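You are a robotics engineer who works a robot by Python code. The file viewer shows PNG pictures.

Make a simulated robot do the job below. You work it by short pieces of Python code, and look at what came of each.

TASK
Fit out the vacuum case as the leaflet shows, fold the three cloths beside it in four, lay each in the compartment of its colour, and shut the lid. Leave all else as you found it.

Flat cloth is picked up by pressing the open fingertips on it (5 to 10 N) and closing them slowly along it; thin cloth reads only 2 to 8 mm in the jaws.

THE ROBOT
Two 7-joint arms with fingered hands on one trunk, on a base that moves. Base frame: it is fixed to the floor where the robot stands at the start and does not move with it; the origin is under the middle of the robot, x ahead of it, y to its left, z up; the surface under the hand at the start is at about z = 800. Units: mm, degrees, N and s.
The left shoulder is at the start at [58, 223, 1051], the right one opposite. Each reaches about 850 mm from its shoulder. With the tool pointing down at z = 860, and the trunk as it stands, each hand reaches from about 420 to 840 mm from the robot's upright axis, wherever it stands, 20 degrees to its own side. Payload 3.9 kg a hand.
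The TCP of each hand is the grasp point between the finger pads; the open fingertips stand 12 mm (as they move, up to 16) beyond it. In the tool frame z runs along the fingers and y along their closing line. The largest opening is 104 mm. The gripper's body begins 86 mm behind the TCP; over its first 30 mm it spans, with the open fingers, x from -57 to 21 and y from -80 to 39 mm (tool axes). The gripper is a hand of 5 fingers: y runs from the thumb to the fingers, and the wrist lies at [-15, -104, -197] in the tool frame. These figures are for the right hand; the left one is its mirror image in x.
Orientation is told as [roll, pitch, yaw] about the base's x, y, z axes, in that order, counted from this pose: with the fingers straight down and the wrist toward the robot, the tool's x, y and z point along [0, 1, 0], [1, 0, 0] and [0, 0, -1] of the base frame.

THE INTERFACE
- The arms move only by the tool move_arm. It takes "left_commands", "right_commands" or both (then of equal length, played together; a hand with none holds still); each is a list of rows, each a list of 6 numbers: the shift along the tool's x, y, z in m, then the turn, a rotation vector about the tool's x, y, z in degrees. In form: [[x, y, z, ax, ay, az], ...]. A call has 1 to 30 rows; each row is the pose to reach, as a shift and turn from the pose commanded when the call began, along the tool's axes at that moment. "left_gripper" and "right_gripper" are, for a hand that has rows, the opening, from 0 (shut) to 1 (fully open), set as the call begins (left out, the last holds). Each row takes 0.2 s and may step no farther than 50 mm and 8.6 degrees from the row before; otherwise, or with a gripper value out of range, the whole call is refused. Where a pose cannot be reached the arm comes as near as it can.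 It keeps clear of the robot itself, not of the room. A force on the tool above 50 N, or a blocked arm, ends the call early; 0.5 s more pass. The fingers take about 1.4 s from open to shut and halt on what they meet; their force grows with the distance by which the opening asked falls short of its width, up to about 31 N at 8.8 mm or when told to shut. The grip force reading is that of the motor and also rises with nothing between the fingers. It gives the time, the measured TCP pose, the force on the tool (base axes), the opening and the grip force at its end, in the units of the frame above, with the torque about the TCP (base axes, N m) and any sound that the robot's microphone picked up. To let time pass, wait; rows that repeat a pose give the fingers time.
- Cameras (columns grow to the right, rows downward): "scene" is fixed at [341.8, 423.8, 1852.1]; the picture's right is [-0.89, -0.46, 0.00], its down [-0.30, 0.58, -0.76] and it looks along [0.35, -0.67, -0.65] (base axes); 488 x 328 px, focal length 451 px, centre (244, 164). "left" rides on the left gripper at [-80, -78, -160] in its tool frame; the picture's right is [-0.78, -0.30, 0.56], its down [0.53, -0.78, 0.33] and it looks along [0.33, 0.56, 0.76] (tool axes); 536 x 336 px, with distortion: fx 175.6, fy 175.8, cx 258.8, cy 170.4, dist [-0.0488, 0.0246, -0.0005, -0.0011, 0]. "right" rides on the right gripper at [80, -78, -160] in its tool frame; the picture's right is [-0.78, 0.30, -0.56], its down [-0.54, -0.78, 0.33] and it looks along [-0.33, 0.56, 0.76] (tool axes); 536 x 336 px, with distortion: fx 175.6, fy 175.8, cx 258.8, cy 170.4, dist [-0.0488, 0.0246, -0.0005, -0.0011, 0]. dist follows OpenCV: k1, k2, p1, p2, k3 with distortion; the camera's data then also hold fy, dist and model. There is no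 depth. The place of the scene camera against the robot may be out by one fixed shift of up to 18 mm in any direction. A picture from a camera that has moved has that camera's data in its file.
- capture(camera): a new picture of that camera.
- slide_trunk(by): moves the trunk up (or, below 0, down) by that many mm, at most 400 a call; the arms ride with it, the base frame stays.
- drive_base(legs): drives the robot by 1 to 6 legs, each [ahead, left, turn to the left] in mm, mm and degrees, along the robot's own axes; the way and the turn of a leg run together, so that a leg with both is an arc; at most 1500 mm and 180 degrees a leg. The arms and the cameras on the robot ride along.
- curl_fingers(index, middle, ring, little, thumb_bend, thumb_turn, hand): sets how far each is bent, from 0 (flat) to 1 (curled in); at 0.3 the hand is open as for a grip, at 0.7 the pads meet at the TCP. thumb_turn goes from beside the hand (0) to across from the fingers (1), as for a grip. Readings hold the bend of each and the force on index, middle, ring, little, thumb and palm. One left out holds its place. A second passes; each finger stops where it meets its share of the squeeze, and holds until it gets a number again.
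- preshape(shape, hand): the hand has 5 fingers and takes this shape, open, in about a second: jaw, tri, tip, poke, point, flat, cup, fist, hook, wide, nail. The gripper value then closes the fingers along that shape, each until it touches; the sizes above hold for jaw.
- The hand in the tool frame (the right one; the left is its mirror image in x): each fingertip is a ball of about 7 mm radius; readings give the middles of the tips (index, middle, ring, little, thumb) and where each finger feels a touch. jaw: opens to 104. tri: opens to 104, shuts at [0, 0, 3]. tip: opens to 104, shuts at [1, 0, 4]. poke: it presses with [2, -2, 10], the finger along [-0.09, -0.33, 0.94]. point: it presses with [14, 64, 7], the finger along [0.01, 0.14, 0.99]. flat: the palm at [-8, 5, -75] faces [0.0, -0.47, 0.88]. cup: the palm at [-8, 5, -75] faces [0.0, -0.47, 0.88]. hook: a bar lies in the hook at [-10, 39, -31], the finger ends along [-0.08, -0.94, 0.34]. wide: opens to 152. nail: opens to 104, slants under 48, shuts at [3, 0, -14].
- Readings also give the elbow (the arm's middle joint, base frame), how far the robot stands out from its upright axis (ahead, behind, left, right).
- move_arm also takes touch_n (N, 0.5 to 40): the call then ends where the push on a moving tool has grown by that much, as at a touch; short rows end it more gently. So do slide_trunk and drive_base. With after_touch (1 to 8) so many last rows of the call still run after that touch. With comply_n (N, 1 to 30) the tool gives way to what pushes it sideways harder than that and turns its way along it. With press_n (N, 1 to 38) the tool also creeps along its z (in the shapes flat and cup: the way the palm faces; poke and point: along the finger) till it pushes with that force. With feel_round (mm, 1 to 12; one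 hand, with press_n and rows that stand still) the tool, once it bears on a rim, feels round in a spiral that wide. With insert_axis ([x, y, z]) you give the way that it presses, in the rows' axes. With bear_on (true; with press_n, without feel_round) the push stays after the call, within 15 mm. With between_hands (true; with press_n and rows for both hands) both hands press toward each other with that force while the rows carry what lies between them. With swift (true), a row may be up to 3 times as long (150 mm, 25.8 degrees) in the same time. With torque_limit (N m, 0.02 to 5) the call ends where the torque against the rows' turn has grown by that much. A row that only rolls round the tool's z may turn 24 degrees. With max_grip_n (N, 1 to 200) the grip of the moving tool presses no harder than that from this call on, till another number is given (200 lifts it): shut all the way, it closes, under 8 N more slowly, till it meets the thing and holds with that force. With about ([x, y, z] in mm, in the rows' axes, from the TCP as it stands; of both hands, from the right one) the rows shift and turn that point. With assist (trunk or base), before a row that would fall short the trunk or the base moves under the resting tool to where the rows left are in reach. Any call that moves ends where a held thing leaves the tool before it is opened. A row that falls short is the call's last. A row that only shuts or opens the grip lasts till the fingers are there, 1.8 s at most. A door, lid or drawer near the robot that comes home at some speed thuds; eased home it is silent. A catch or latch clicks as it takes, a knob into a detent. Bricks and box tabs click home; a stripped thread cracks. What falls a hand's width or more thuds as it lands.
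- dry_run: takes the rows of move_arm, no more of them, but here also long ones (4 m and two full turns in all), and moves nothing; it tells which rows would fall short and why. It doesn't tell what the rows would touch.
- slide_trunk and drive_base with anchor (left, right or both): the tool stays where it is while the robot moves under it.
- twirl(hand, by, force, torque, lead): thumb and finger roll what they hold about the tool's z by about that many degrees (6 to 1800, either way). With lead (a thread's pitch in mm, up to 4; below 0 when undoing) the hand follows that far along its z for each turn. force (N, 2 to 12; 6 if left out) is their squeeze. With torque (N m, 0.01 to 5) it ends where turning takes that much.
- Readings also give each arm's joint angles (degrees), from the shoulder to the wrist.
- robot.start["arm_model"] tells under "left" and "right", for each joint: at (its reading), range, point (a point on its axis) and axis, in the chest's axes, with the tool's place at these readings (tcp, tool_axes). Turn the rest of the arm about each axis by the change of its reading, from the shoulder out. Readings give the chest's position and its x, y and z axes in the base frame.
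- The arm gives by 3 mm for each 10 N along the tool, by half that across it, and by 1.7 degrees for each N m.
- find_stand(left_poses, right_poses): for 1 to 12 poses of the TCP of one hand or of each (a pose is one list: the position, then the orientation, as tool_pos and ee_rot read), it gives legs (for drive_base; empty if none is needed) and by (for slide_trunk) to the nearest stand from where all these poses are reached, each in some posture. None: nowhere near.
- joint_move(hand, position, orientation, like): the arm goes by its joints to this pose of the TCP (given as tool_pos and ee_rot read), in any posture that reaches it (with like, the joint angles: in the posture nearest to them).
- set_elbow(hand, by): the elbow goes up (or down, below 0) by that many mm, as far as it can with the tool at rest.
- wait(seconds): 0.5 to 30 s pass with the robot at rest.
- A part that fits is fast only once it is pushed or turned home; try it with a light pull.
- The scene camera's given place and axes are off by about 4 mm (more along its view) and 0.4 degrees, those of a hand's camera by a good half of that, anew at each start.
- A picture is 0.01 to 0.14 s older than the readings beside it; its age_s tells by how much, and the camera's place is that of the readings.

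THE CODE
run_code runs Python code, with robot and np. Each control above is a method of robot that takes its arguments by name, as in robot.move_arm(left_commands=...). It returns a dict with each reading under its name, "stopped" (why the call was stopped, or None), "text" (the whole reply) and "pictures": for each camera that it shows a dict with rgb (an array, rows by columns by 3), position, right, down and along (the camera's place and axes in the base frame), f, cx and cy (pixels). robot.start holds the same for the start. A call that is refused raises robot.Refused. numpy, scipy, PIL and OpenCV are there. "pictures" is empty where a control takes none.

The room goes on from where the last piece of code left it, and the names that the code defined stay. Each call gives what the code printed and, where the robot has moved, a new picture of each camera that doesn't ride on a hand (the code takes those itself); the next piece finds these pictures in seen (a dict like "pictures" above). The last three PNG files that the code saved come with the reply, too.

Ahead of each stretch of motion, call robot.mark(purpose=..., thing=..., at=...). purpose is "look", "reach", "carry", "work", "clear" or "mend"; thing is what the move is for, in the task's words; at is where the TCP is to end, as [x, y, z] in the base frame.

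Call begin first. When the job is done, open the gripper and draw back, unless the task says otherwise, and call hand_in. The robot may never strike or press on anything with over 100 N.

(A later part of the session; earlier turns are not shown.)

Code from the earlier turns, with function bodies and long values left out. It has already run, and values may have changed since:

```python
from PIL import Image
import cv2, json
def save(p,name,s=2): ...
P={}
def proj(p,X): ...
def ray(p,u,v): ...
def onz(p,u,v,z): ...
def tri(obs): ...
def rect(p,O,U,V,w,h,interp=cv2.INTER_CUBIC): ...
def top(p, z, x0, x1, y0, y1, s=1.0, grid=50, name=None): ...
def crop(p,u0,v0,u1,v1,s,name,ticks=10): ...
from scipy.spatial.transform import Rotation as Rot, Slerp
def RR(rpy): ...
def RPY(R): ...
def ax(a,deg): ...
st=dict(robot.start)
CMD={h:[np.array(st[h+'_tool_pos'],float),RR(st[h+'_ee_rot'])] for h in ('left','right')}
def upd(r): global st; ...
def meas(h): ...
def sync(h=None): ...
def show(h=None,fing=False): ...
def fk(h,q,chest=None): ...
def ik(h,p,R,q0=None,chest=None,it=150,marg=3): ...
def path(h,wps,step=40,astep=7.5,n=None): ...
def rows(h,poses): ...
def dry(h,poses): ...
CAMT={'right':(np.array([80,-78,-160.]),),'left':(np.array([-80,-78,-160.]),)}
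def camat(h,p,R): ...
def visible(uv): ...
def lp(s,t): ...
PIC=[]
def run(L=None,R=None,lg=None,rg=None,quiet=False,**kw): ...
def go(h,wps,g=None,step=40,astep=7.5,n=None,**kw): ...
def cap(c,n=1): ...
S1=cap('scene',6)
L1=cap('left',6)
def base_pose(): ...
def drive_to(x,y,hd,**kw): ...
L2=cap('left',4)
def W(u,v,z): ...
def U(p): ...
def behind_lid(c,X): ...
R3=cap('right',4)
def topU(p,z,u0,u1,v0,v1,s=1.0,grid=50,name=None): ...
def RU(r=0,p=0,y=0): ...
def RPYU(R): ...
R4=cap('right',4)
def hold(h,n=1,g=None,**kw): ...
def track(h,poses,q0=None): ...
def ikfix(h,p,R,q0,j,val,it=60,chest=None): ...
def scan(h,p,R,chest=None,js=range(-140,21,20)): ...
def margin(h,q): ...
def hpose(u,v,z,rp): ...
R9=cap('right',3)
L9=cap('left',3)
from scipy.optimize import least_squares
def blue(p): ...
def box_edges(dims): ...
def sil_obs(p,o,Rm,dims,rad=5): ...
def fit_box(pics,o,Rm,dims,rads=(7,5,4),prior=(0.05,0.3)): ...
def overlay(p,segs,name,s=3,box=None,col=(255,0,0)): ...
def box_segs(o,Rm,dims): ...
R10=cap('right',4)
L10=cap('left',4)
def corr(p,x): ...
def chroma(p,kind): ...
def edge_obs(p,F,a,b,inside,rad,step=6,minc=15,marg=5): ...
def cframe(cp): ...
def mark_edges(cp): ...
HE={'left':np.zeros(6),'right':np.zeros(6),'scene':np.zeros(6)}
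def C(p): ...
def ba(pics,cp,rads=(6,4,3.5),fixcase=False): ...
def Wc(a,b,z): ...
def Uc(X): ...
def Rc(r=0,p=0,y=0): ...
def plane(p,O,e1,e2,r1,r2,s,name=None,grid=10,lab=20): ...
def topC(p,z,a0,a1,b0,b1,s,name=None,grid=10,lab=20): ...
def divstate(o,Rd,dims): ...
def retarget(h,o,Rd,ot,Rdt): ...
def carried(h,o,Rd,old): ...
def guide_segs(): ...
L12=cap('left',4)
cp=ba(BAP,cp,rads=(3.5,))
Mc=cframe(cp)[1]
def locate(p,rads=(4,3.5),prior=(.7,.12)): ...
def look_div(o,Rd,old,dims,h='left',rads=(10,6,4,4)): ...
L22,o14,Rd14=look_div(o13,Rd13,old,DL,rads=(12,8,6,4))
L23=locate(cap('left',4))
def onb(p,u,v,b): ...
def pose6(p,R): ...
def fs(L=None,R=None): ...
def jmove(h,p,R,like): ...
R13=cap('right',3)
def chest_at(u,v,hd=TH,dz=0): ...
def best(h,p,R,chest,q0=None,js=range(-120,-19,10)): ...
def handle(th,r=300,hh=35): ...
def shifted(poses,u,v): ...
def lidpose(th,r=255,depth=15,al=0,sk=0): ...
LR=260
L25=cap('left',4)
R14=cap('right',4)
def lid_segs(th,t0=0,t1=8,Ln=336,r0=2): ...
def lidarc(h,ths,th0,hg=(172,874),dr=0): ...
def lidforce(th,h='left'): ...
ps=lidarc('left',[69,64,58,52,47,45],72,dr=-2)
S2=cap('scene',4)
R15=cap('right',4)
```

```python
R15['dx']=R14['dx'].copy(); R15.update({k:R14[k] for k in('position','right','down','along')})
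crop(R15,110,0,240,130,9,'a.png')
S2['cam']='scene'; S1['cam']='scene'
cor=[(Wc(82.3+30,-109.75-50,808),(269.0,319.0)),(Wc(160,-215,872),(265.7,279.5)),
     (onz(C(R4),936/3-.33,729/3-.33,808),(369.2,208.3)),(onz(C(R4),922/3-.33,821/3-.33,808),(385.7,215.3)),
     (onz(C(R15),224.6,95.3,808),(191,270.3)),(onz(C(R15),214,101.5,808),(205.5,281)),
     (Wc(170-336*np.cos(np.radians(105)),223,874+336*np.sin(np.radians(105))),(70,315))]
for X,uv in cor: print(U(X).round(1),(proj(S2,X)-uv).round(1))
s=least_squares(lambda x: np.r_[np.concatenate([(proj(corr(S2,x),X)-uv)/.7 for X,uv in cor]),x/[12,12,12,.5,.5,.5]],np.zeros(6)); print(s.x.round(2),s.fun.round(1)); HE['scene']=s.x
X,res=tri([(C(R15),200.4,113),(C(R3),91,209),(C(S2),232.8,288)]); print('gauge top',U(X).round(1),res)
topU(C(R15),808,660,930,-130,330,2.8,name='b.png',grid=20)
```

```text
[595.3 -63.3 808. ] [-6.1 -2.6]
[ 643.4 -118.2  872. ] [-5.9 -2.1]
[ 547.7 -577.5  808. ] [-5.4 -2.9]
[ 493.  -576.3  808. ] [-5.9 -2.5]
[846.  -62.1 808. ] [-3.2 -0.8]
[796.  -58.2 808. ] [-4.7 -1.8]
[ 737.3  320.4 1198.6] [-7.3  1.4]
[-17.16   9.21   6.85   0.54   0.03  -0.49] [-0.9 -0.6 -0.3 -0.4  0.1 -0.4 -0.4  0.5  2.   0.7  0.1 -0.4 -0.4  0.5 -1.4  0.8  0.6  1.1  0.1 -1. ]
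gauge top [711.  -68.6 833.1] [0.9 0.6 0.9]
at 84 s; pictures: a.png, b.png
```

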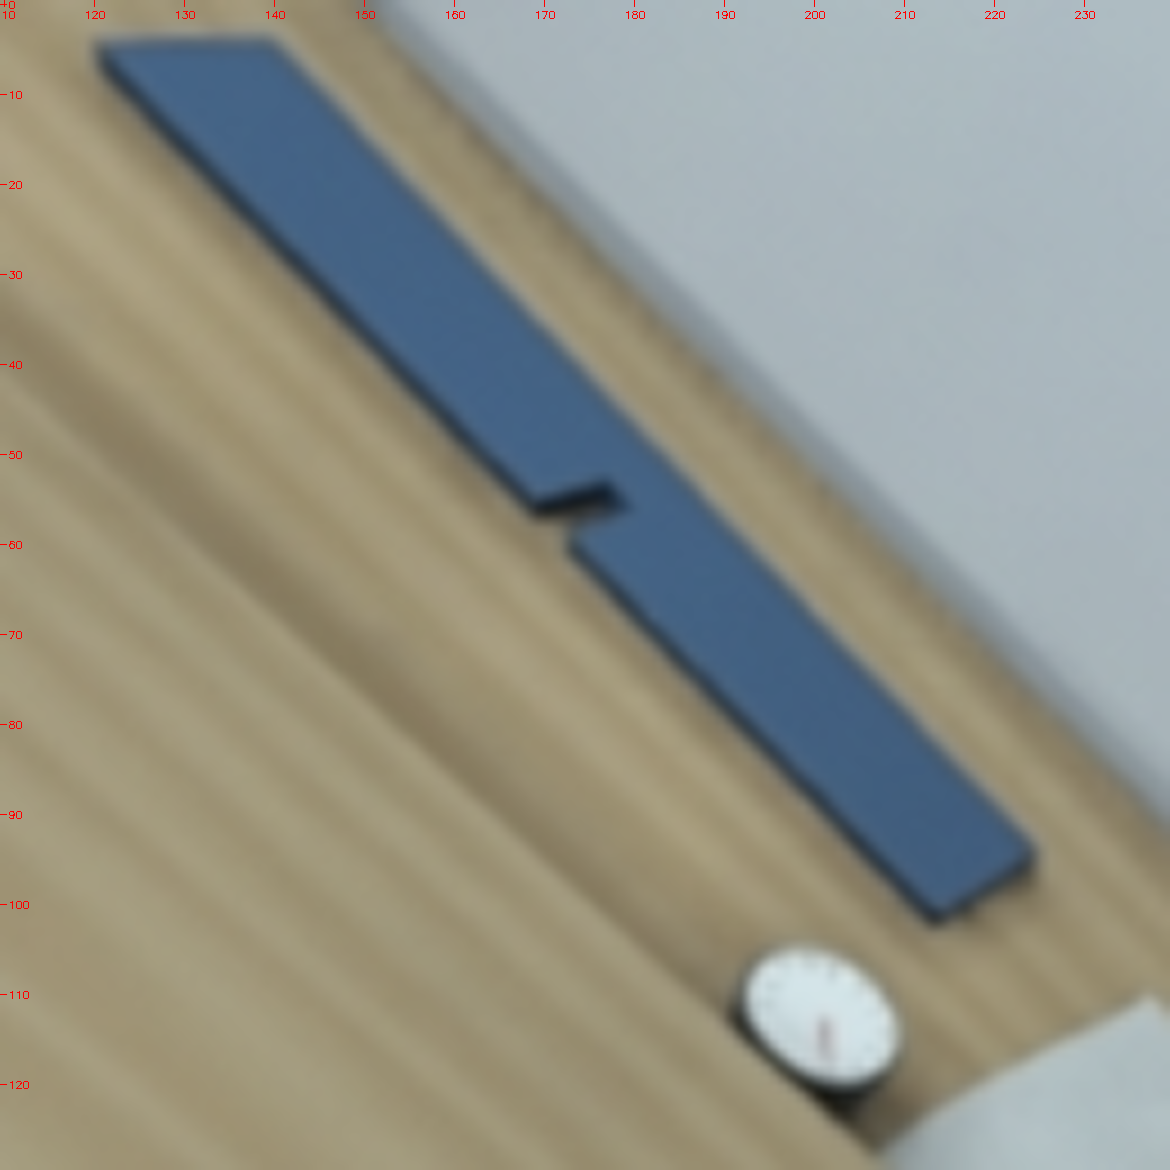

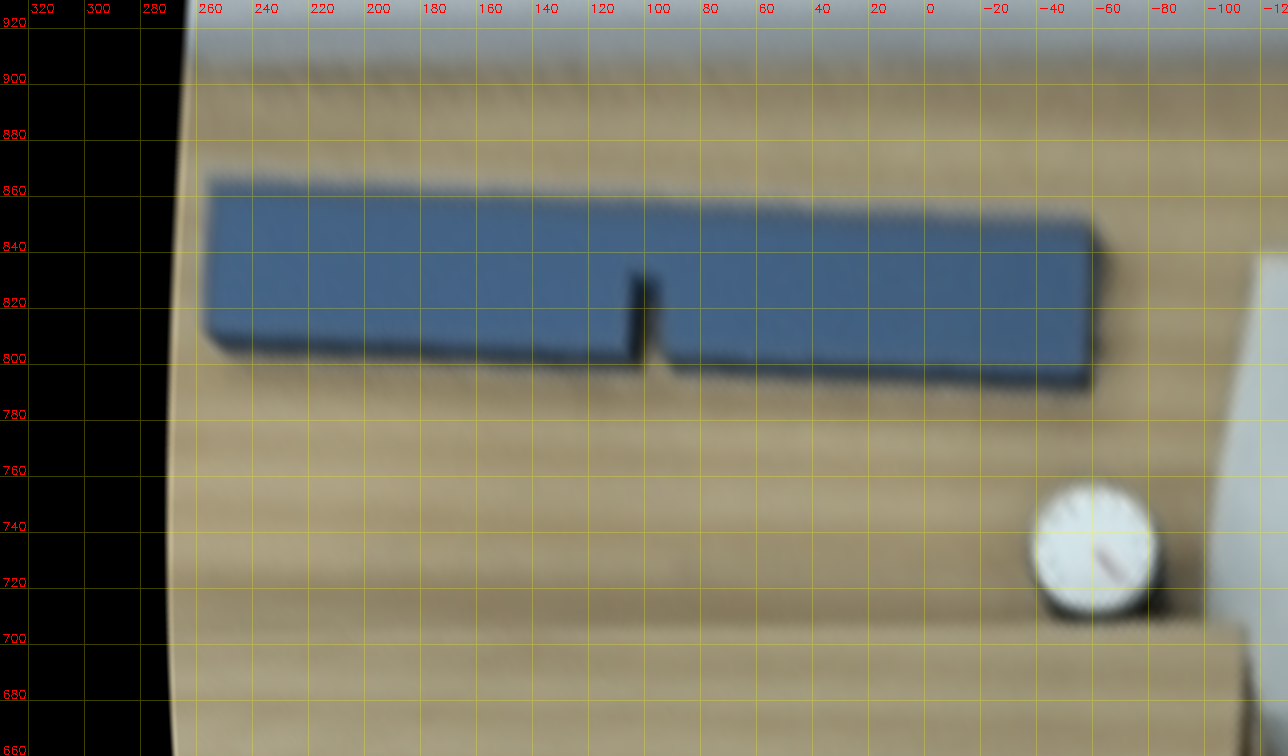

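```python
Rg=RU(0,0,50)
wps=[(W(625,-195,940),RU(0,0,42)),(W(708,-72,880),Rg)]
print(dry('right',path('right',wps+[(W(711,-68.6,822),Rg)])).split('\n')[0])
robot.mark(purpose='reach',thing='gauge',at=list(W(711,-68.6,823)))
go('right',wps,g=0.58,step=30)
R16=cap('right',3); save(R16,'a.png',2); topU(C(R16),833,650,790,-150,0,6,name='b.png',grid=10); lidforce(25)
```

```text
every row is in reach
right [691.7, -172.8, 880.4] [-0.3, -0.2, 41.7] F [0.0, -0.8, 0.6] T [0.01, 0.0, -0.03] open 59.3 grip 0.1 q [88.7, 39.8, -68.6, 82.0, 86.3, -66.4, -11.2]
  t 87.6 stopped None base [101.3, 66.7, -8.4] chest [122.3, 67.7, 1059.6]
  >> right joints allow a turn about the tool's z of: [170.0, -70.0]
th 25 radial 1.9 normal -2.1 side 0.7
at 88 s; pictures: scene, a.png, b.png
```

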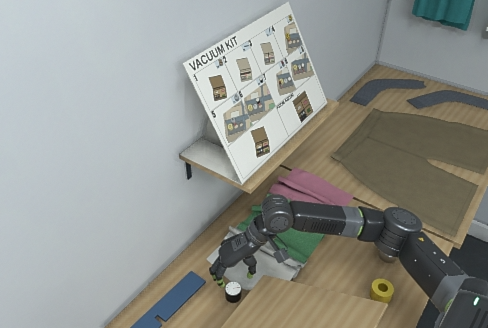

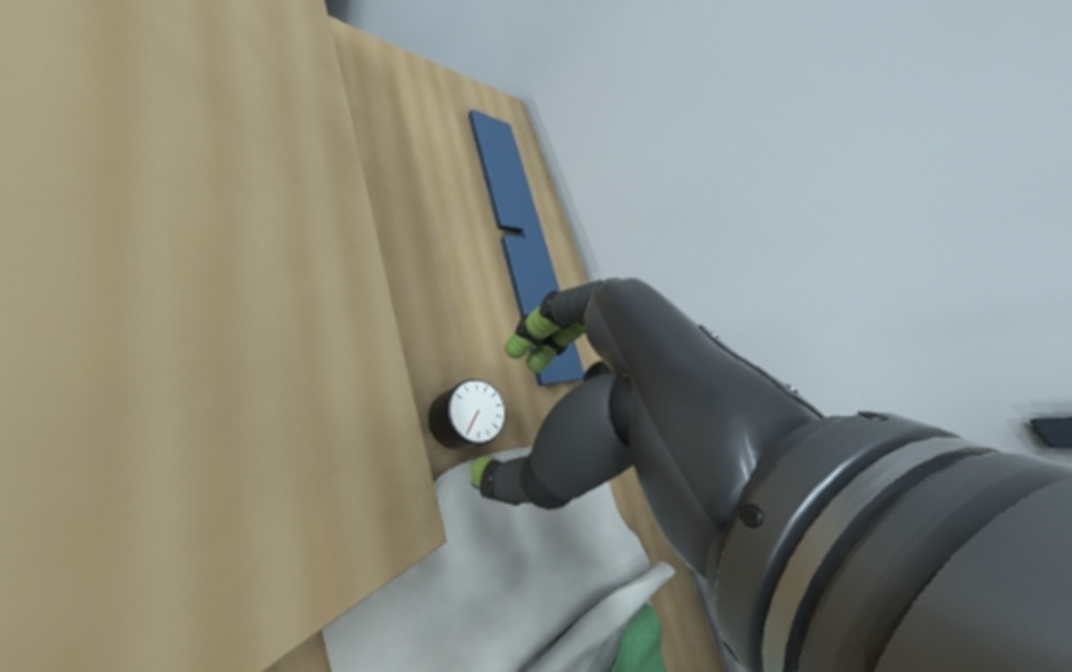

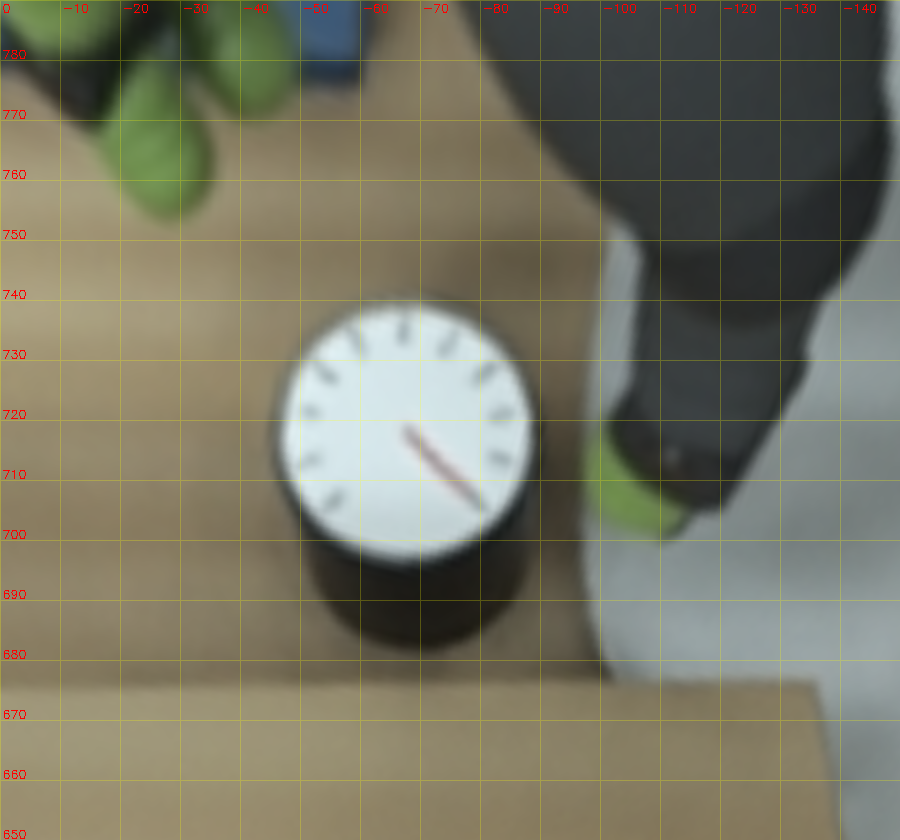

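```python
def tipview(p,tips,he,box,s=12):
    h=p['cam']; q=dict(p); q['position']=CAMT[h][0].copy(); q['right'],q['down'],q['along']=NOM[h].T; q=corr(q,he)
    u0,v0,u1,v1=box; im=cv2.resize(p['rgb'][v0:v1,u0:u1],None,fx=s,fy=s,interpolation=cv2.INTER_CUBIC)
    for t in tips:
        uv=proj(q,np.array(t,float)); r=7*175.6/np.linalg.norm(np.array(t)-q['position'])
        cv2.circle(im,tuple(((uv-[u0,v0]+.5)*s).round().astype(int)),int(r*s),(255,0,0),1,cv2.LINE_AA)
    return im
NOM={}; NOMP={}
for h in('left','right'):
    ps=[p for p in PIC if p['cam']==h]
    NOM[h]=Rot.from_matrix([p['tool'][1].T@np.array([p['right'],p['down'],p['along']]).T for p in ps]).mean().as_matrix()
    T=np.array([p['tool'][1].T@(p['position']-p['tool'][0]) for p in ps]); NOMP[h]=T.mean(0); print(h,T.mean(0).round(2),T.std(0).round(2),NOM[h].T.round(3))
tR=st['right_fingertips']; print(tR)
t5=[[9.0,41.0,3.7],[-9.2,41.3,3.0],[-0.4,-41.9,2.4]]
tL=[[-6.0,58.1,2.2],[11.3,58.6,3.5],[27.8,59.8,0.0],[0.7,-59.4,2.5]]
r1=np.hstack([tipview(R16,[tR[i] for i in(0,1,4)],he,(228,155,284,250),7) for he in(np.zeros(6),HE['right'])])
r2=np.hstack([tipview(L1,tL,he,(212,145,300,280),7) for he in(np.zeros(6),HE['left'])])
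Image.fromarray(r1).save('a.png'); Image.fromarray(r2).save('b.png')
```

```text
left [ -80.4   -78.48 -159.45] [0.7  0.89 0.7 ] [[-0.776 -0.296  0.557]
 [ 0.535 -0.777  0.333]
 [ 0.334  0.556  0.761]]
right [  79.89  -78.56 -159.49] [1.16 0.83 0.76] [[-0.776  0.296 -0.557]
 [-0.535 -0.777  0.333]
 [-0.334  0.556  0.761]]
[[9.1, 36.9, 4.7], [-8.1, 37.5, 3.3], [-26.0, -7.1, -55.0], [-36.6, -8.3, -61.4], [0.0, -38.3, 3.7]]
at 88 s; pictures: a.png, b.png
```

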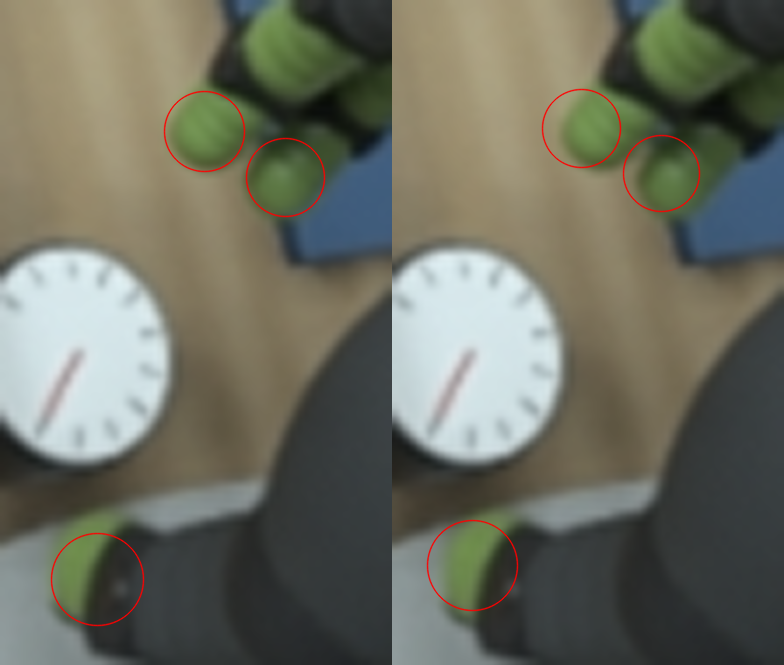

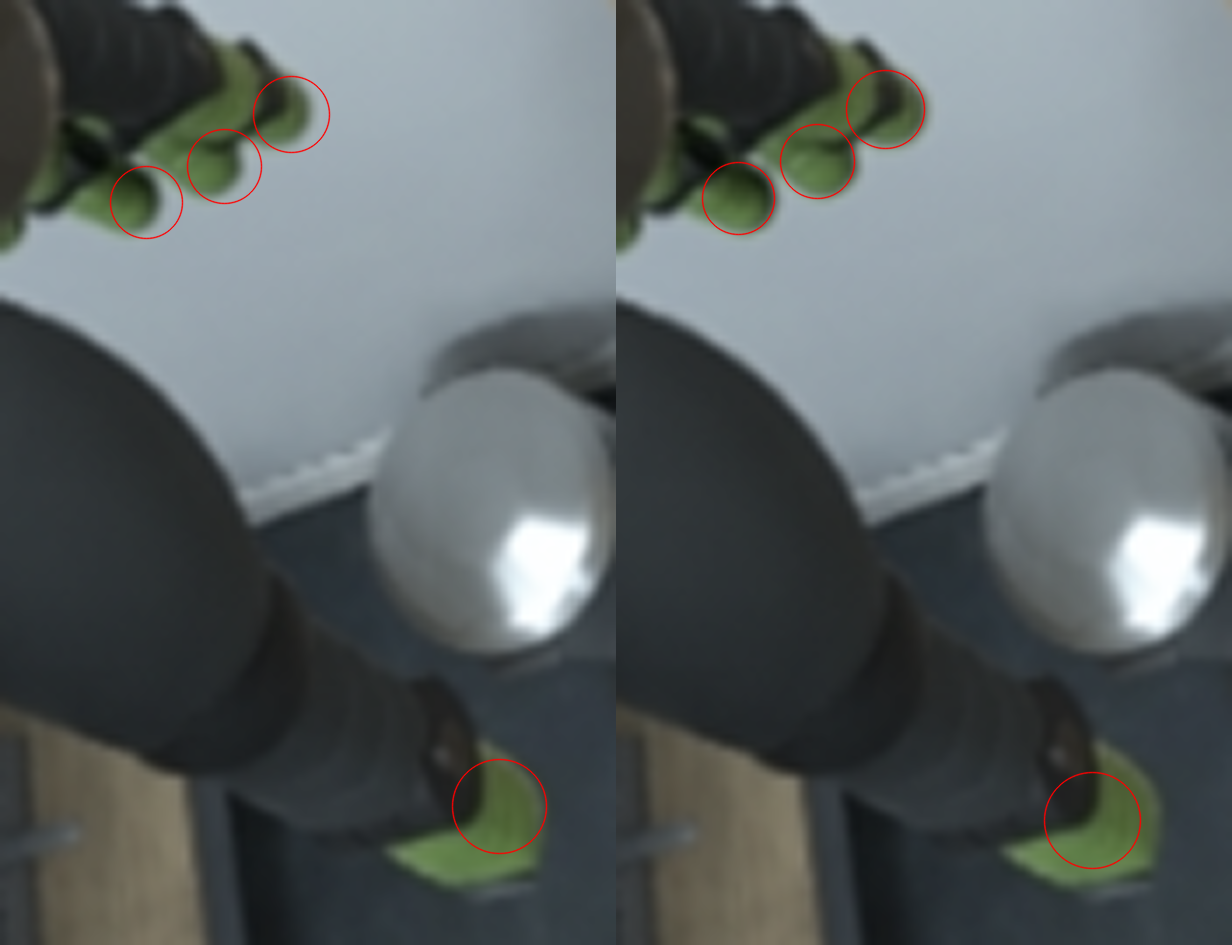

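```python
def toolcam(h,he):
    q=dict(P[h]); q['position']=np.array([80*(1 if h=='right' else -1),-78.4,-159.6]); q['right'],q['down'],q['along']=NOM[h].T; return corr(q,he)
def tc0(h,he):
    q=dict(P[h]); q['position']=CAMT[h][0].copy(); q['right'],q['down'],q['along']=NOM[h].T; return corr(q,he)
TIPOBS=[('right',np.array(tR[i]),proj(tc0('right',np.zeros(6)),np.array(tR[i]))+d) for i,d in((0,[.15,.3]),(1,[-.4,.55]))]
TIPOBS+=[('left',np.array(t),proj(tc0('left',HE['left']),np.array(t))+[.2,0]) for t in tL[:3]]
def ba(pics,cp,rads=(4,3.5)):
    for rad in rads:
        OB=[]
        for i,p in enumerate(pics):
            pc=C(p); Fs={k:chroma(p,k) for k in('white','pink','green')}
            for j,(k,a,b,c) in enumerate(mark_edges(cp)):
                ob=edge_obs(pc,Fs[k],a,b,c,rad,step=10)
                if len(ob)>=2: OB.append((i,j,np.array([o[0] for o in ob]),np.array([o[1] for o in ob]),np.array([o[2] for o in ob])))
        def f(x):
            E=mark_edges(x[:8]); he={'left':x[8:14],'right':x[14:20]}; dx=x[20:].reshape(-1,6)
            cs=[corr(corr(p,he[p['cam']]),dx[i]) for i,p in enumerate(pics)]; r=[]
            for i,j,s,uv,n in OB:
                X=E[j][1]+(E[j][2]-E[j][1])*s[:,None]; r.append(((proj(cs[i],X)-uv)*n).sum(1)/0.4)
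            for h,t,uv in TIPOBS: r.append((proj(toolcam(h,he[h]),t)-uv)/.5)
            for k in he: r.append(he[k]/[2.5,2.5,3.5,.3,.3,.3])
            r.append((dx/[.9,.9,.9,.13,.13,.13]).ravel())
            return np.concatenate(r)
        x0=np.r_[cp,HE['left'],HE['right'],np.concatenate([p.get('dx',np.zeros(6)) for p in pics])]
        s=least_squares(f,x0,loss='soft_l1',f_scale=2,max_nfev=12); cp=s.x[:8]; HE['left']=s.x[8:14]; HE['right']=s.x[14:20]
        for i,p in enumerate(pics): p['dx']=s.x[20+6*i:26+6*i]
    print('cp',cp.round(2)); print('HE',HE['left'].round(2),HE['right'].round(2))
    for p in pics: print('  ',p['cam'],p['dx'].round(2))
    return cp
BAP=[P['left'],P['right'],L2,L9,L10,R9,R10,R3,L12,L22,L23,L25,R13,R14]
cp=ba(BAP,cp); Mc=cframe(cp)[1]; R15['dx']=R14['dx'].copy()
c=C(R16); print('gauge',U(onz(c,238.3,205.6,833)).round(1),U(onz(C(R15),200.7,112.5,833)).round(1),'lid corner',Uc(onz(c,222.7,271,882)).round(1))
```

```text
cp [484.27  97.28   0.19 807.19  82.28 109.59  29.91  49.98]
HE [ 1.8  -0.07  7.13 -0.12  0.23 -0.05] [ 0.06 -0.9  -3.43 -0.03  0.15  0.06]
   left [ 0.24 -0.13  1.01  0.01 -0.12 -0.01]
   right [ 0.06 -0.34  0.08 -0.08  0.07  0.04]
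   left [-0.22  0.11  0.45  0.01 -0.01  0.04]
   left [ 0.03  0.44 -0.81 -0.07  0.02  0.02]
   left [ 0.02  0.28  0.28 -0.19  0.09  0.03]
   right [ 0.01  1.07 -0.03 -0.09  0.   -0.06]
   right [-0.18 -0.18  0.19  0.08 -0.02  0.02]
   right [-0.01  0.35 -0.21 -0.06 -0.03 -0.05]
   left [-0.31 -0.03 -0.5  -0.05  0.02 -0.02]
   left [-0.05 -0.52 -0.66  0.16  0.04  0.01]
   left [-0.33  0.11  0.76 -0.01 -0.01 -0.01]
   left [-0.06  0.57 -0.15  0.04 -0.07 -0.09]
   right [ 0.3   0.91 -0.16 -0.03  0.07  0.02]
   right [ 0.68 -0.5  -0.12  0.07  0.01  0.04]
gauge [715.2 -66.6 833. ] [713.8 -66.3 833. ] lid corner [ 170.6 -219.3  882. ]
at 88 s; pictures: none, as the robot has not moved
```

```python
robot.mark(purpose='reach',thing='gauge',at=list(W(714.6,-66.5,822)))
go('right',[(W(714.6,-66.5,850),Rg),(W(714.6,-66.5,822),Rg)],step=15)
hold('right',1,g=0.0,max_grip_n=14); show('right',True)
R17=cap('right',2); crop(R17,170,120,340,290,5,'a.png')
```

```text
right [697.6, -168.2, 823.7] [-0.1, -0.1, 41.7] F [0.5, -0.7, 0.1] T [0.02, 0.02, 0.01] open 59.3 grip 0.0 q [83.9, 38.3, -71.2, 79.4, 84.3, -60.3, -13.3]
  t 89.1 stopped None base [101.3, 66.7, -8.4] chest [121.2, 67.2, 1060.7]
  >> right joints allow a turn about the tool's z of: [170.0, -70.0]
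right [698.4, -167.8, 823.3] [-0.1, -0.1, 41.7] F [0.7, 0.5, 0.0] T [0.02, -0.01, 0.0] open 33.4 grip 14.2 q [83.9, 38.3, -71.2, 79.5, 84.4, -60.3, -13.3]
  t 91.1 stopped None base [101.3, 66.7, -8.4] chest [121.2, 67.2, 1060.7]
  >> right joints allow a turn about the tool's z of: [170.0, -70.0]
right [698.4, -167.8, 823.3] [-0.1, -0.1, 41.7] F [0.7, 0.5, 0.0] T [0.02, -0.01, 0.0] open 33.4 grip 14.2 q [83.9, 38.3, -71.2, 79.5, 84.4, -60.3, -13.3]
   tips [[8.5, 23.7, 4.3], [-9.8, 24.0, 3.9], [-25.0, -7.6, -60.8], [-35.7, -8.6, -67.3], [0.5, -27.0, 3.3]] ff [7.1, 5.9, 0.0, 0.0, 13.6, 0.0] bend [0.56, 0.57, 0.99, 1.0, 0.56, 1.0]
  t 91.1 stopped None base [101.3, 66.7, -8.4] chest [121.2, 67.2, 1060.7]
at 91 s; pictures: scene, a.png
```

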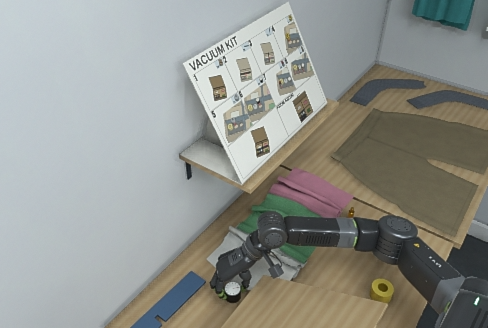

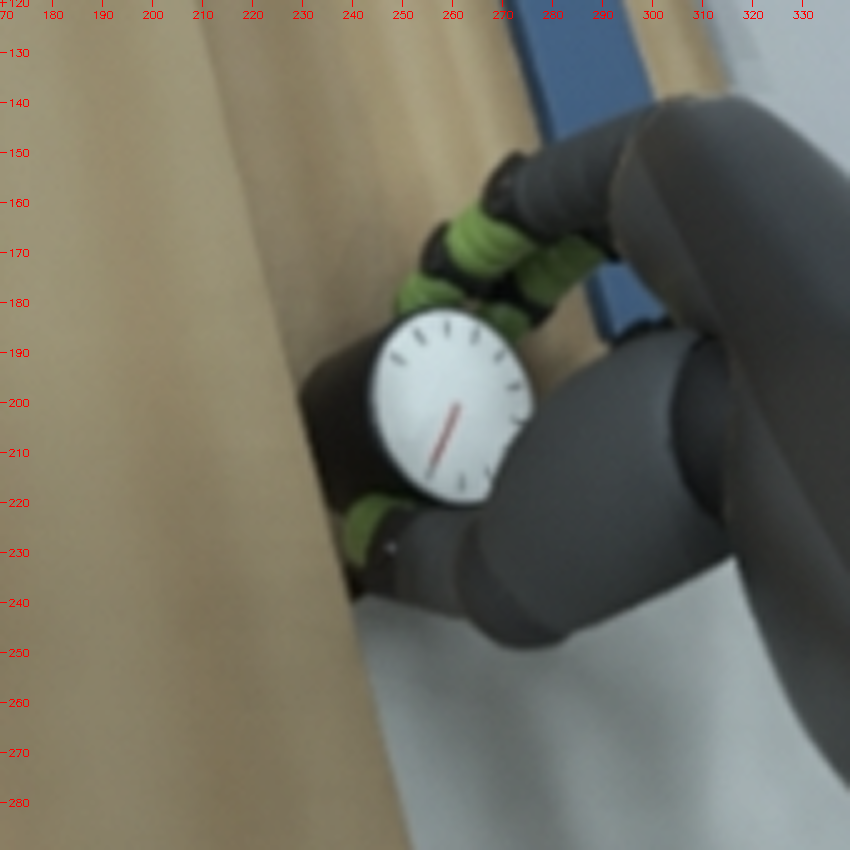

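```python
GP=(540,-205)
robot.mark(purpose='carry',thing='gauge',at=list(W(*GP,823)))
go('right',[(W(714,-69,872),Rg,20),(W(692,-115,905),Rg),(W(635,-185,910),Rg),(W(GP[0]+5,GP[1],865),Rg),(W(*GP,830),Rg,18)],step=35)
go('right',[(W(*GP,818),Rg)],step=3,touch_n=3)
robot.mark(purpose='clear',thing='gauge',at=list(W(*GP,900)))
p0=CMD['right'][0]
Rs=RU(0,-0.3,-2.9)
wps=[(p0+[0,0,55],None,28),(W(580,-150,960),RU(0,0,35)),(W(690,0,945),RU(0,0,15)),(W(826,99,885),Rs)]
ps=[tuple(CMD['right'])]*2+path('right',wps); print(len(ps),dry('right',ps+[(W(830.5,99,810),Rs)]).split('\n')[0])
```

```text
right [504.3, -281.0, 831.4] [-0.2, -0.2, 41.7] F [-0.1, 0.0, -0.4] T [0.0, 0.02, -0.01] open 34.3 grip 14.3 q [72.0, 78.6, -64.8, 115.7, 94.8, -55.0, -17.2]
  t 94.3 stopped None base [101.3, 66.7, -8.4] chest [119.5, 66.4, 1061.7]
  >> right joints allow a turn about the tool's z of: [160.0, -170.0]
right [503.9, -281.0, 824.4] [-0.1, -0.2, 41.7] F [-0.8, -0.4, 0.0] T [0.01, -0.01, 0.0] open 34.7 grip 14.3 q [71.0, 78.4, -65.1, 115.5, 94.1, -53.9, -17.4]
  t 95.7 stopped stopped in row 4 (right hand): the force on the tool changed by as much as was asked; the commanded pose now lies on the row's line, as far along as the tool got base [101.3, 66.7, -8.4] chest [119.8, 66.2, 1061.6]
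  >> right joints allow a turn about the tool's z of: [160.0, -170.0] | stopped in row 4 (right hand): the force on the tool changed by as much as was asked; the commanded pose now lies on the row's line, as far along as the tool got
17 every row is in reach
at 96 s; pictures: scene
```

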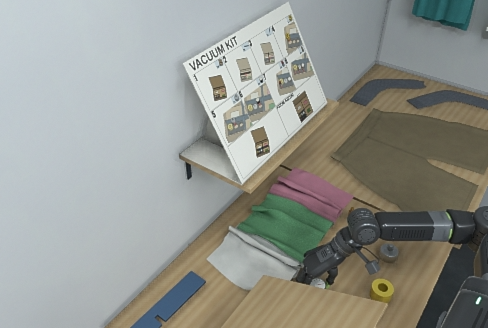

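```python
wps=[(p0+[0,0,50],None,25),(W(555,-195,955),RU(0,0,42)),(W(620,-110,975),RU(0,0,28)),(W(715,10,945),RU(0,0,12)),(W(828,99,875),Rs)]
ps=[tuple(CMD['right'])]*3+path('right',wps)
run(R=ps[:5],rg=0.56,quiet=True)
robot.mark(purpose='reach',thing='short divider',at=list(W(830.5,99,811)))
run(R=ps[5:],rg=0.66)
R18=cap('right',3); save(R18,'a.png',2); topU(C(R18),807.5,770,900,-80,280,3.6,name='b.png',grid=10); lidforce(25)
```

```text
>> right joints allow a turn about the tool's z of: [160.0, -170.0]
right [785.1, -46.9, 902.2] [-0.1, 0.4, -4.7] F [-0.3, -0.5, -1.1] T [0.0, -0.04, -0.01] open 70.4 grip 0.1 q [95.6, 8.9, -73.7, 60.7, 52.5, -76.6, 47.2]
  t 102.2 stopped stopped in row 14 (right hand): the arm was blocked; the commanded pose is now the measured one base [101.4, 66.8, -8.4] chest [122.6, 68.7, 1061.8]
  >> right joints allow a turn about the tool's z of: [50.0, -70.0] | the right upper arm leant on something, up to 17 N | stops so far: 1 | stopped in row 14 (right hand): the arm was blocked; the commanded pose is now the measured one
th 25 radial 0.1 normal -2.1 side 2.1
at 102 s; pictures: scene, a.png, b.png
```

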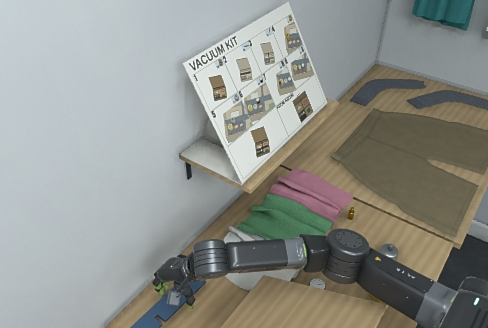

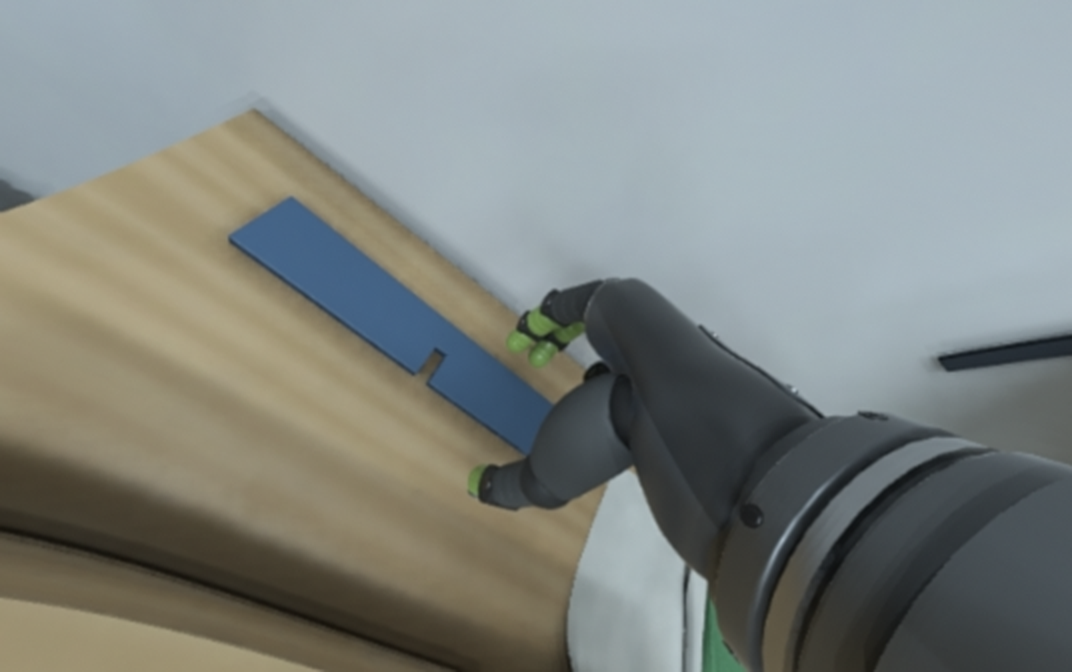

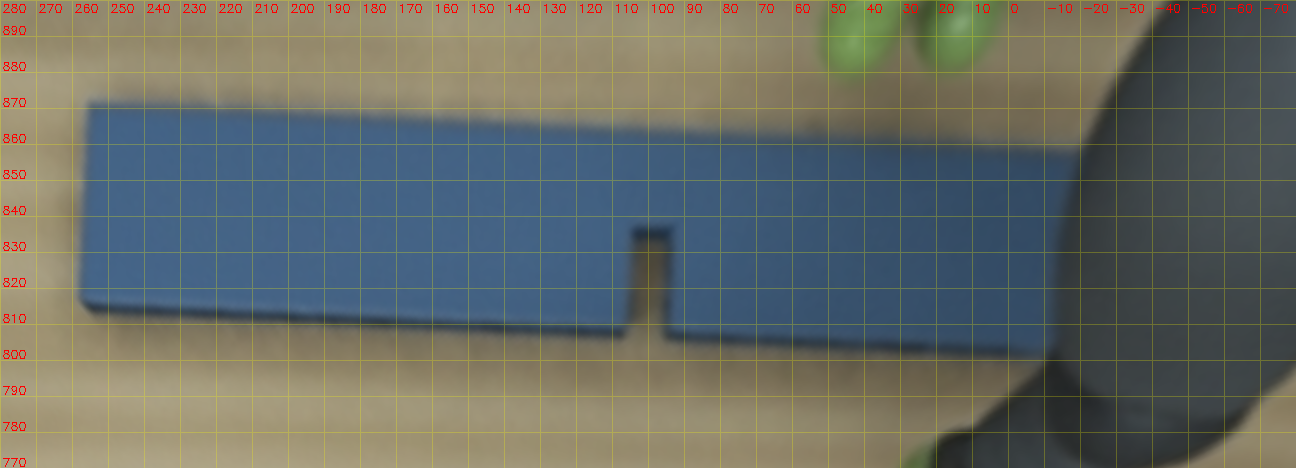

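```python
print('elbow',U(st['right_elbow']).round(),'shoulder',U(fk('right',st['right_joint angles'])[2][1]).round(),'lid corner',U(Wc(170-336*np.cos(np.radians(25)),-223,874+336*np.sin(np.radians(25))+8)).round())
show('left',True)
ps=lidarc('left',[23,19,15,12.5,12],25,hg=(171,874)); print(dry('left',ps).split('\n')[0])
robot.mark(purpose='mend',thing='lid',at=list(ps[-1][0]))
run(L=ps); lidforce(12); print(U(st['left_elbow']).round())
Rs=RU(0,0,-2.9)
print(dry('right',path('right',[(W(835.2,81,850),Rs),(W(835.2,81,810),Rs)])).split('\n')[0])
q,e=ik('right',W(835.2,81,810),Rs); print(q.round(),e,U(fk('right',q)[2][3]).round())
```

```text
elbow [ 477. -171. 1043.] shoulder [ 148. -138. 1056.] lid corner [ 350. -126. 1024.]
left [456.5, 245.3, 986.4] [-90.0, -65.2, -7.9] F [-0.7, 2.2, -1.9] T [0.02, -0.12, -0.06] open 4.6 grip 24.3 q [5.0, 13.8, 31.8, 119.7, 137.5, -76.7, -30.0]
   tips [[-5.2, 8.2, 2.7], [11.2, 8.6, 2.0], [28.4, 8.8, -0.2], [42.8, 8.2, -12.7], [-0.3, -7.0, 1.8]] ff [11.0, 4.2, 1.7, 2.2, 22.1, 0.1] bend [0.7, 0.7, 0.69, 0.71, 0.69, 1.0]
  t 102.2 stopped stopped in row 14 (right hand): the arm was blocked; the commanded pose is now the measured one base [101.4, 66.8, -8.4] chest [122.6, 68.7, 1061.8]
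every row is in reach
left [437.8, 246.9, 930.1] [-89.8, -78.4, -8.1] F [-0.7, 3.3, -3.0] T [0.06, -0.1, -0.04] open 4.6 grip 23.9 q [2.5, 10.6, 30.4, 111.8, 142.4, -89.9, -49.7]
  t 103.7 stopped None base [101.3, 66.7, -8.4] chest [122.5, 69.0, 1061.9]
  >> left joints allow a turn about the tool's z of: [120.0, -230.0] | stops so far: 1
th 12 radial 0.5 normal -3.2 side 3.2
[128. 375. 736.]
every row is in reach
[ 91.  -6. -76.  29.  49. -61.  44.] 0.24370291235647432 [ 469.  -83. 1014.]
at 104 s; pictures: scene
```

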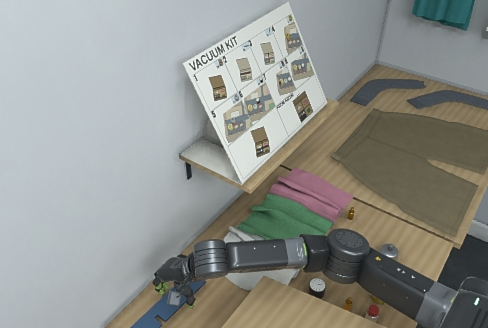

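```python
robot.mark(purpose='reach',thing='short divider',at=list(W(835.2,81,811)))
go('right',[(W(834,81,860),Rs),(W(835.2,81,825),Rs)],step=18); print(U(st['right_elbow']).round())
R19=cap('right',3); topU(C(R19),807.5,770,900,-20,220,5,name='b.png',grid=10); print(U(meas('right')[0]))
```

```text
right [837.3, -38.7, 825.8] [0.4, 0.0, -11.3] F [1.5, 0.3, 0.9] T [0.06, -0.05, -0.04] open 70.4 grip 0.0 q [92.8, -3.9, -79.6, 33.3, 52.2, -62.6, 45.8]
  t 106.3 stopped None base [101.3, 66.7, -8.4] chest [122.9, 69.2, 1062.1]
  >> right joints allow a turn about the tool's z of: [20.0, -40.0] | stops so far: 1
[ 475.  -96. 1025.]
[834.25937787  81.11886606 825.8       ]
at 106 s; pictures: scene, b.png
```

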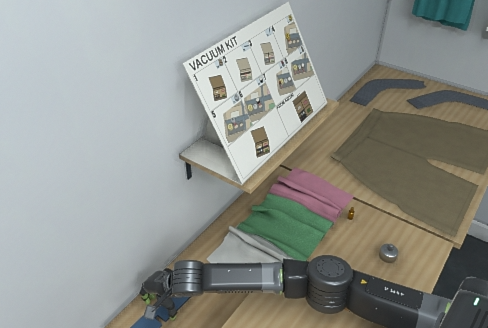

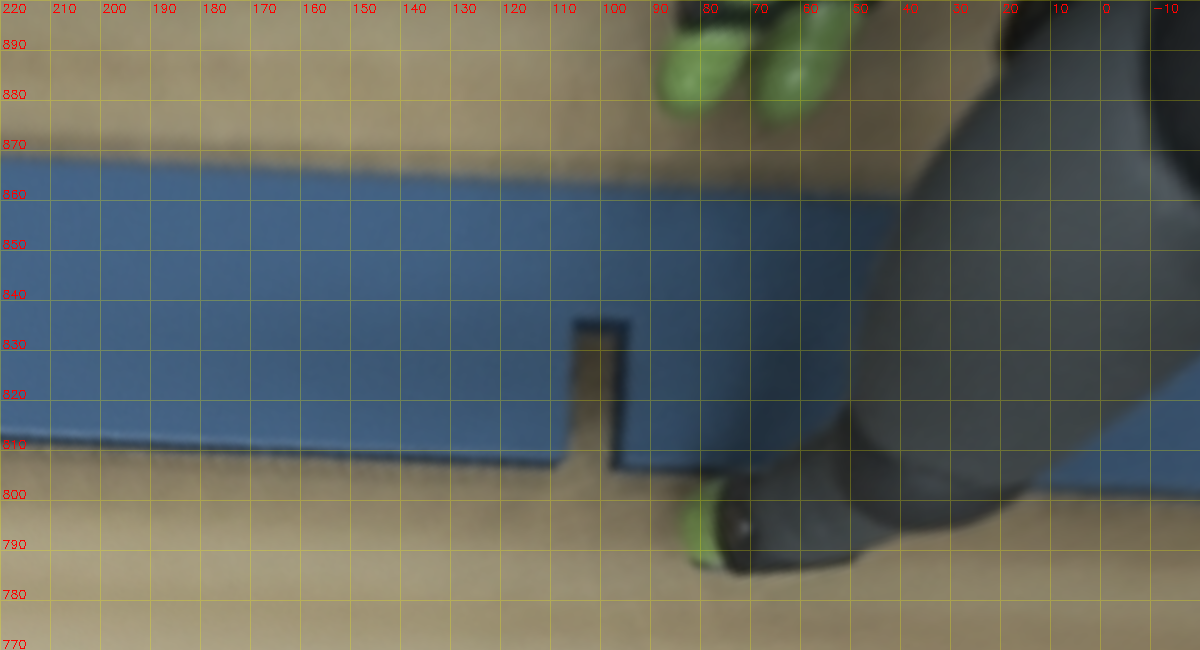

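```python
go('right',[(W(835.4,81,804),Rs)],step=3.5,touch_n=3,g=0.62)
hold('right',12,g=0.0,press_n=4,max_grip_n=22); show('right',True)
robot.mark(purpose='carry',thing='short divider',at=list(CMD['right'][0]+[0,0,35]))
go('right',[(CMD['right'][0]+W(-4,0,35),None)],step=6); show('right',True)
R20=cap('right',3); topU(C(R20),st['right_tool_pos'][2]-4.5,770,900,-80,280,3.6,name='b.png',grid=10)
```

```text
right [836.0, -39.8, 812.4] [0.4, -0.1, -11.2] F [-0.9, 1.2, 1.8] T [-0.02, -0.05, 0.01] open 65.6 grip 0.0 q [91.5, -4.3, -79.5, 32.4, 51.3, -61.3, 45.9]
  t 108.2 stopped stopped in row 7 (right hand): the force on the tool changed by as much as was asked; the commanded pose now lies on the row's line, as far along as the tool got base [101.3, 66.7, -8.4] chest [122.2, 69.1, 1062.1]
  >> right joints allow a turn about the tool's z of: [10.0, -40.0] | stops so far: 1 | stopped in row 7 (right hand): the force on the tool changed by as much as was asked; the commanded pose now lies on the row's line, as far along as the tool got
right [836.3, -40.1, 812.2] [0.2, -0.3, -11.2] F [0.3, -1.4, 4.6] T [-0.06, -0.07, 0.01] open 45.3 grip 21.9 q [91.4, -4.3, -79.4, 32.5, 51.0, -61.2, 46.0]
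  t 112.1 stopped None base [101.3, 66.7, -8.4] chest [122.1, 69.2, 1062.2]
  >> right joints allow a turn about the tool's z of: [10.0, -40.0] | stops so far: 1
right [836.3, -40.1, 812.2] [0.2, -0.3, -11.2] F [0.3, -1.4, 4.6] T [-0.06, -0.07, 0.01] open 45.3 grip 21.9 q [91.4, -4.3, -79.4, 32.5, 51.0, -61.2, 46.0]
   tips [[9.1, 30.9, 4.4], [-8.7, 30.2, 3.9], [-24.7, -5.2, -65.4], [-36.6, -5.7, -69.7], [-0.5, -35.1, 2.4]] ff [11.9, 13.2, 0.0, 0.0, 22.8, 0.1] bend [0.52, 0.52, 1.0, 1.0, 0.55, 1.0]
  t 112.1 stopped None base [101.3, 66.7, -8.4] chest [122.1, 69.2, 1062.2]
right [832.5, -40.1, 844.3] [0.3, 0.0, -11.1] F [0.8, 0.0, -1.3] T [-0.03, -0.03, 0.02] open 45.1 grip 21.6 q [95.3, -2.2, -82.6, 36.8, 55.6, -64.3, 47.6]
  t 113.6 stopped None base [101.3, 66.7, -8.4] chest [122.7, 69.1, 1062.3]
  >> right joints allow a turn about the tool's z of: [20.0, -40.0] | stops so far: 1
right [832.5, -40.1, 844.3] [0.3, 0.0, -11.1] F [0.8, 0.0, -1.3] T [-0.03, -0.03, 0.02] open 45.1 grip 21.6 q [95.3, -2.2, -82.6, 36.8, 55.6, -64.3, 47.6]
   tips [[9.1, 30.9, 4.4], [-8.7, 30.2, 3.9], [-24.7, -5.2, -65.4], [-36.6, -5.7, -69.7], [-0.5, -35.1, 2.4]] ff [11.1, 10.6, 0.0, 0.0, 21.7, 0.0] bend [0.52, 0.52, 1.0, 1.0, 0.55, 1.0]
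  t 113.6 stopped None base [101.3, 66.7, -8.4] chest [122.7, 69.1, 1062.3]
at 114 s; pictures: scene, b.png
```

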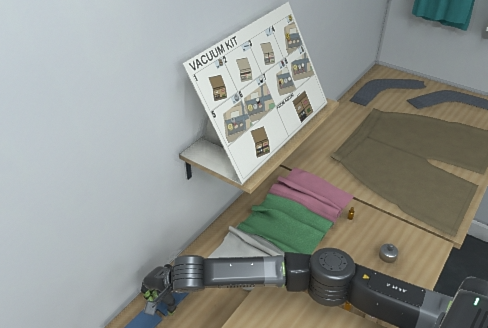

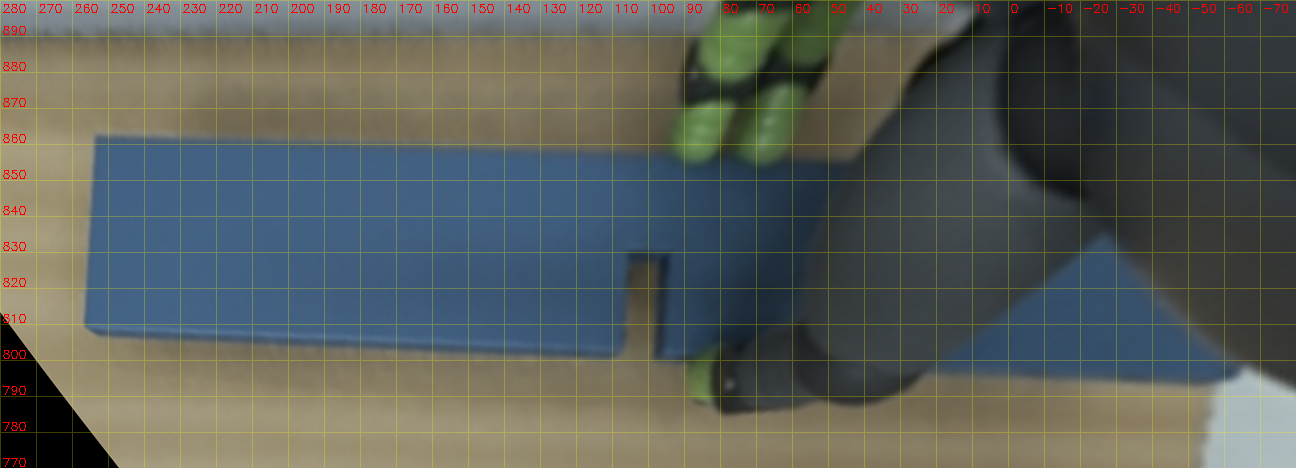

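```python
wps=[(W(800,65,945),RU(0,0,-2),25),(W(650,-110,970),RU(0,-2,0)),(W(505,-360,970),RU(0,-6,0))]
print(dry('right',path('right',wps)).split('\n')[0])
robot.mark(purpose='carry',thing='short divider',at=list(wps[-1][0]))
go('right',wps,step=32); print(U(st['right_elbow']).round()); lidforce(12)
R21=cap('right',3); save(R21,'a.png',2)
```

```text
every row is in reach
right [446.0, -428.8, 969.5] [0.3, -5.4, -8.3] F [0.0, 0.3, -1.1] T [0.01, 0.03, -0.02] open 45.4 grip 22.0 q [96.2, 101.1, -67.3, 120.9, 85.4, -66.9, 22.7]
  t 118.8 stopped None base [101.4, 66.7, -8.4] chest [120.2, 67.4, 1062.5]
  >> right joints allow a turn about the tool's z of: [70.0, -120.0] | stops so far: 1
[ 104. -466. 1068.]
th 12 radial -2.2 normal -3.5 side 4.5
at 119 s; pictures: scene, a.png
```

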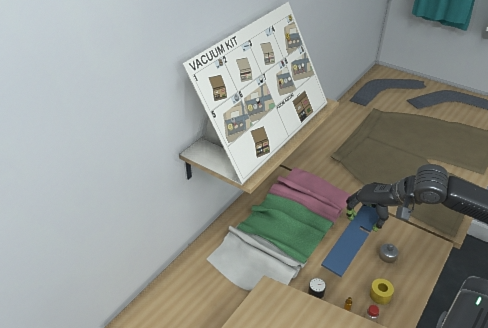

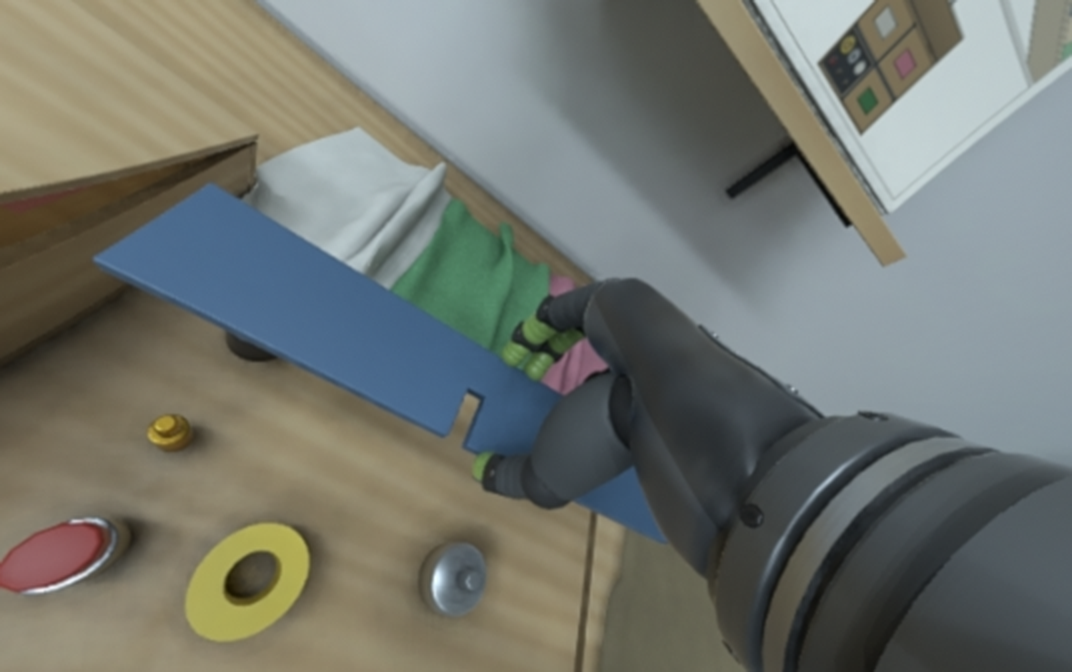

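```python
ps=lidarc('left',[13.5,17,23,30,37,44,51,58,65,72,79,86,92,97,100],12,hg=(169.8,873.5)); print(dry('left',ps).split('\n')[0])
robot.mark(purpose='work',thing='lid',at=list(lidpose(105,LR)[0]))
run(L=ps); lidforce(100)
run(L=lidarc('left',[101.5,103,104,105],100,hg=(169.8,873.5)),touch_n=4); lidforce(105); print(Uc(meas('left')[0]))
```

```text
every row is in reach
left [736.4, 205.4, 1130.8] [-89.6, 9.5, -8.2] F [0.5, 2.8, -4.6] T [-0.05, -0.15, -0.01] open 3.7 grip 23.7 q [72.9, 54.0, -33.5, 85.1, 117.8, -51.0, 57.0]
  t 122.2 stopped None base [101.3, 66.7, -8.4] chest [122.6, 67.8, 1062.6]
  >> left joints allow a turn about the tool's z of: [120.0, -90.0] | stops so far: 1
th 100 radial -4.5 normal 0.9 side 2.8
left [756.6, 201.5, 1125.8] [-89.6, 14.6, -8.2] F [0.4, 3.3, -5.0] T [-0.03, -0.23, -0.06] open 3.9 grip 24.5 q [77.1, 50.8, -36.3, 78.6, 116.2, -55.1, 59.7]
  t 123.7 stopped None base [101.3, 66.7, -8.4] chest [122.5, 67.8, 1062.6]
  >> left joints allow a turn about the tool's z of: [110.0, -80.0] | stops so far: 1
th 105 radial -4.8 normal 1.2 side 3.3
[ 236.54372633  209.29701492 1125.8       ]
at 124 s; pictures: scene
```

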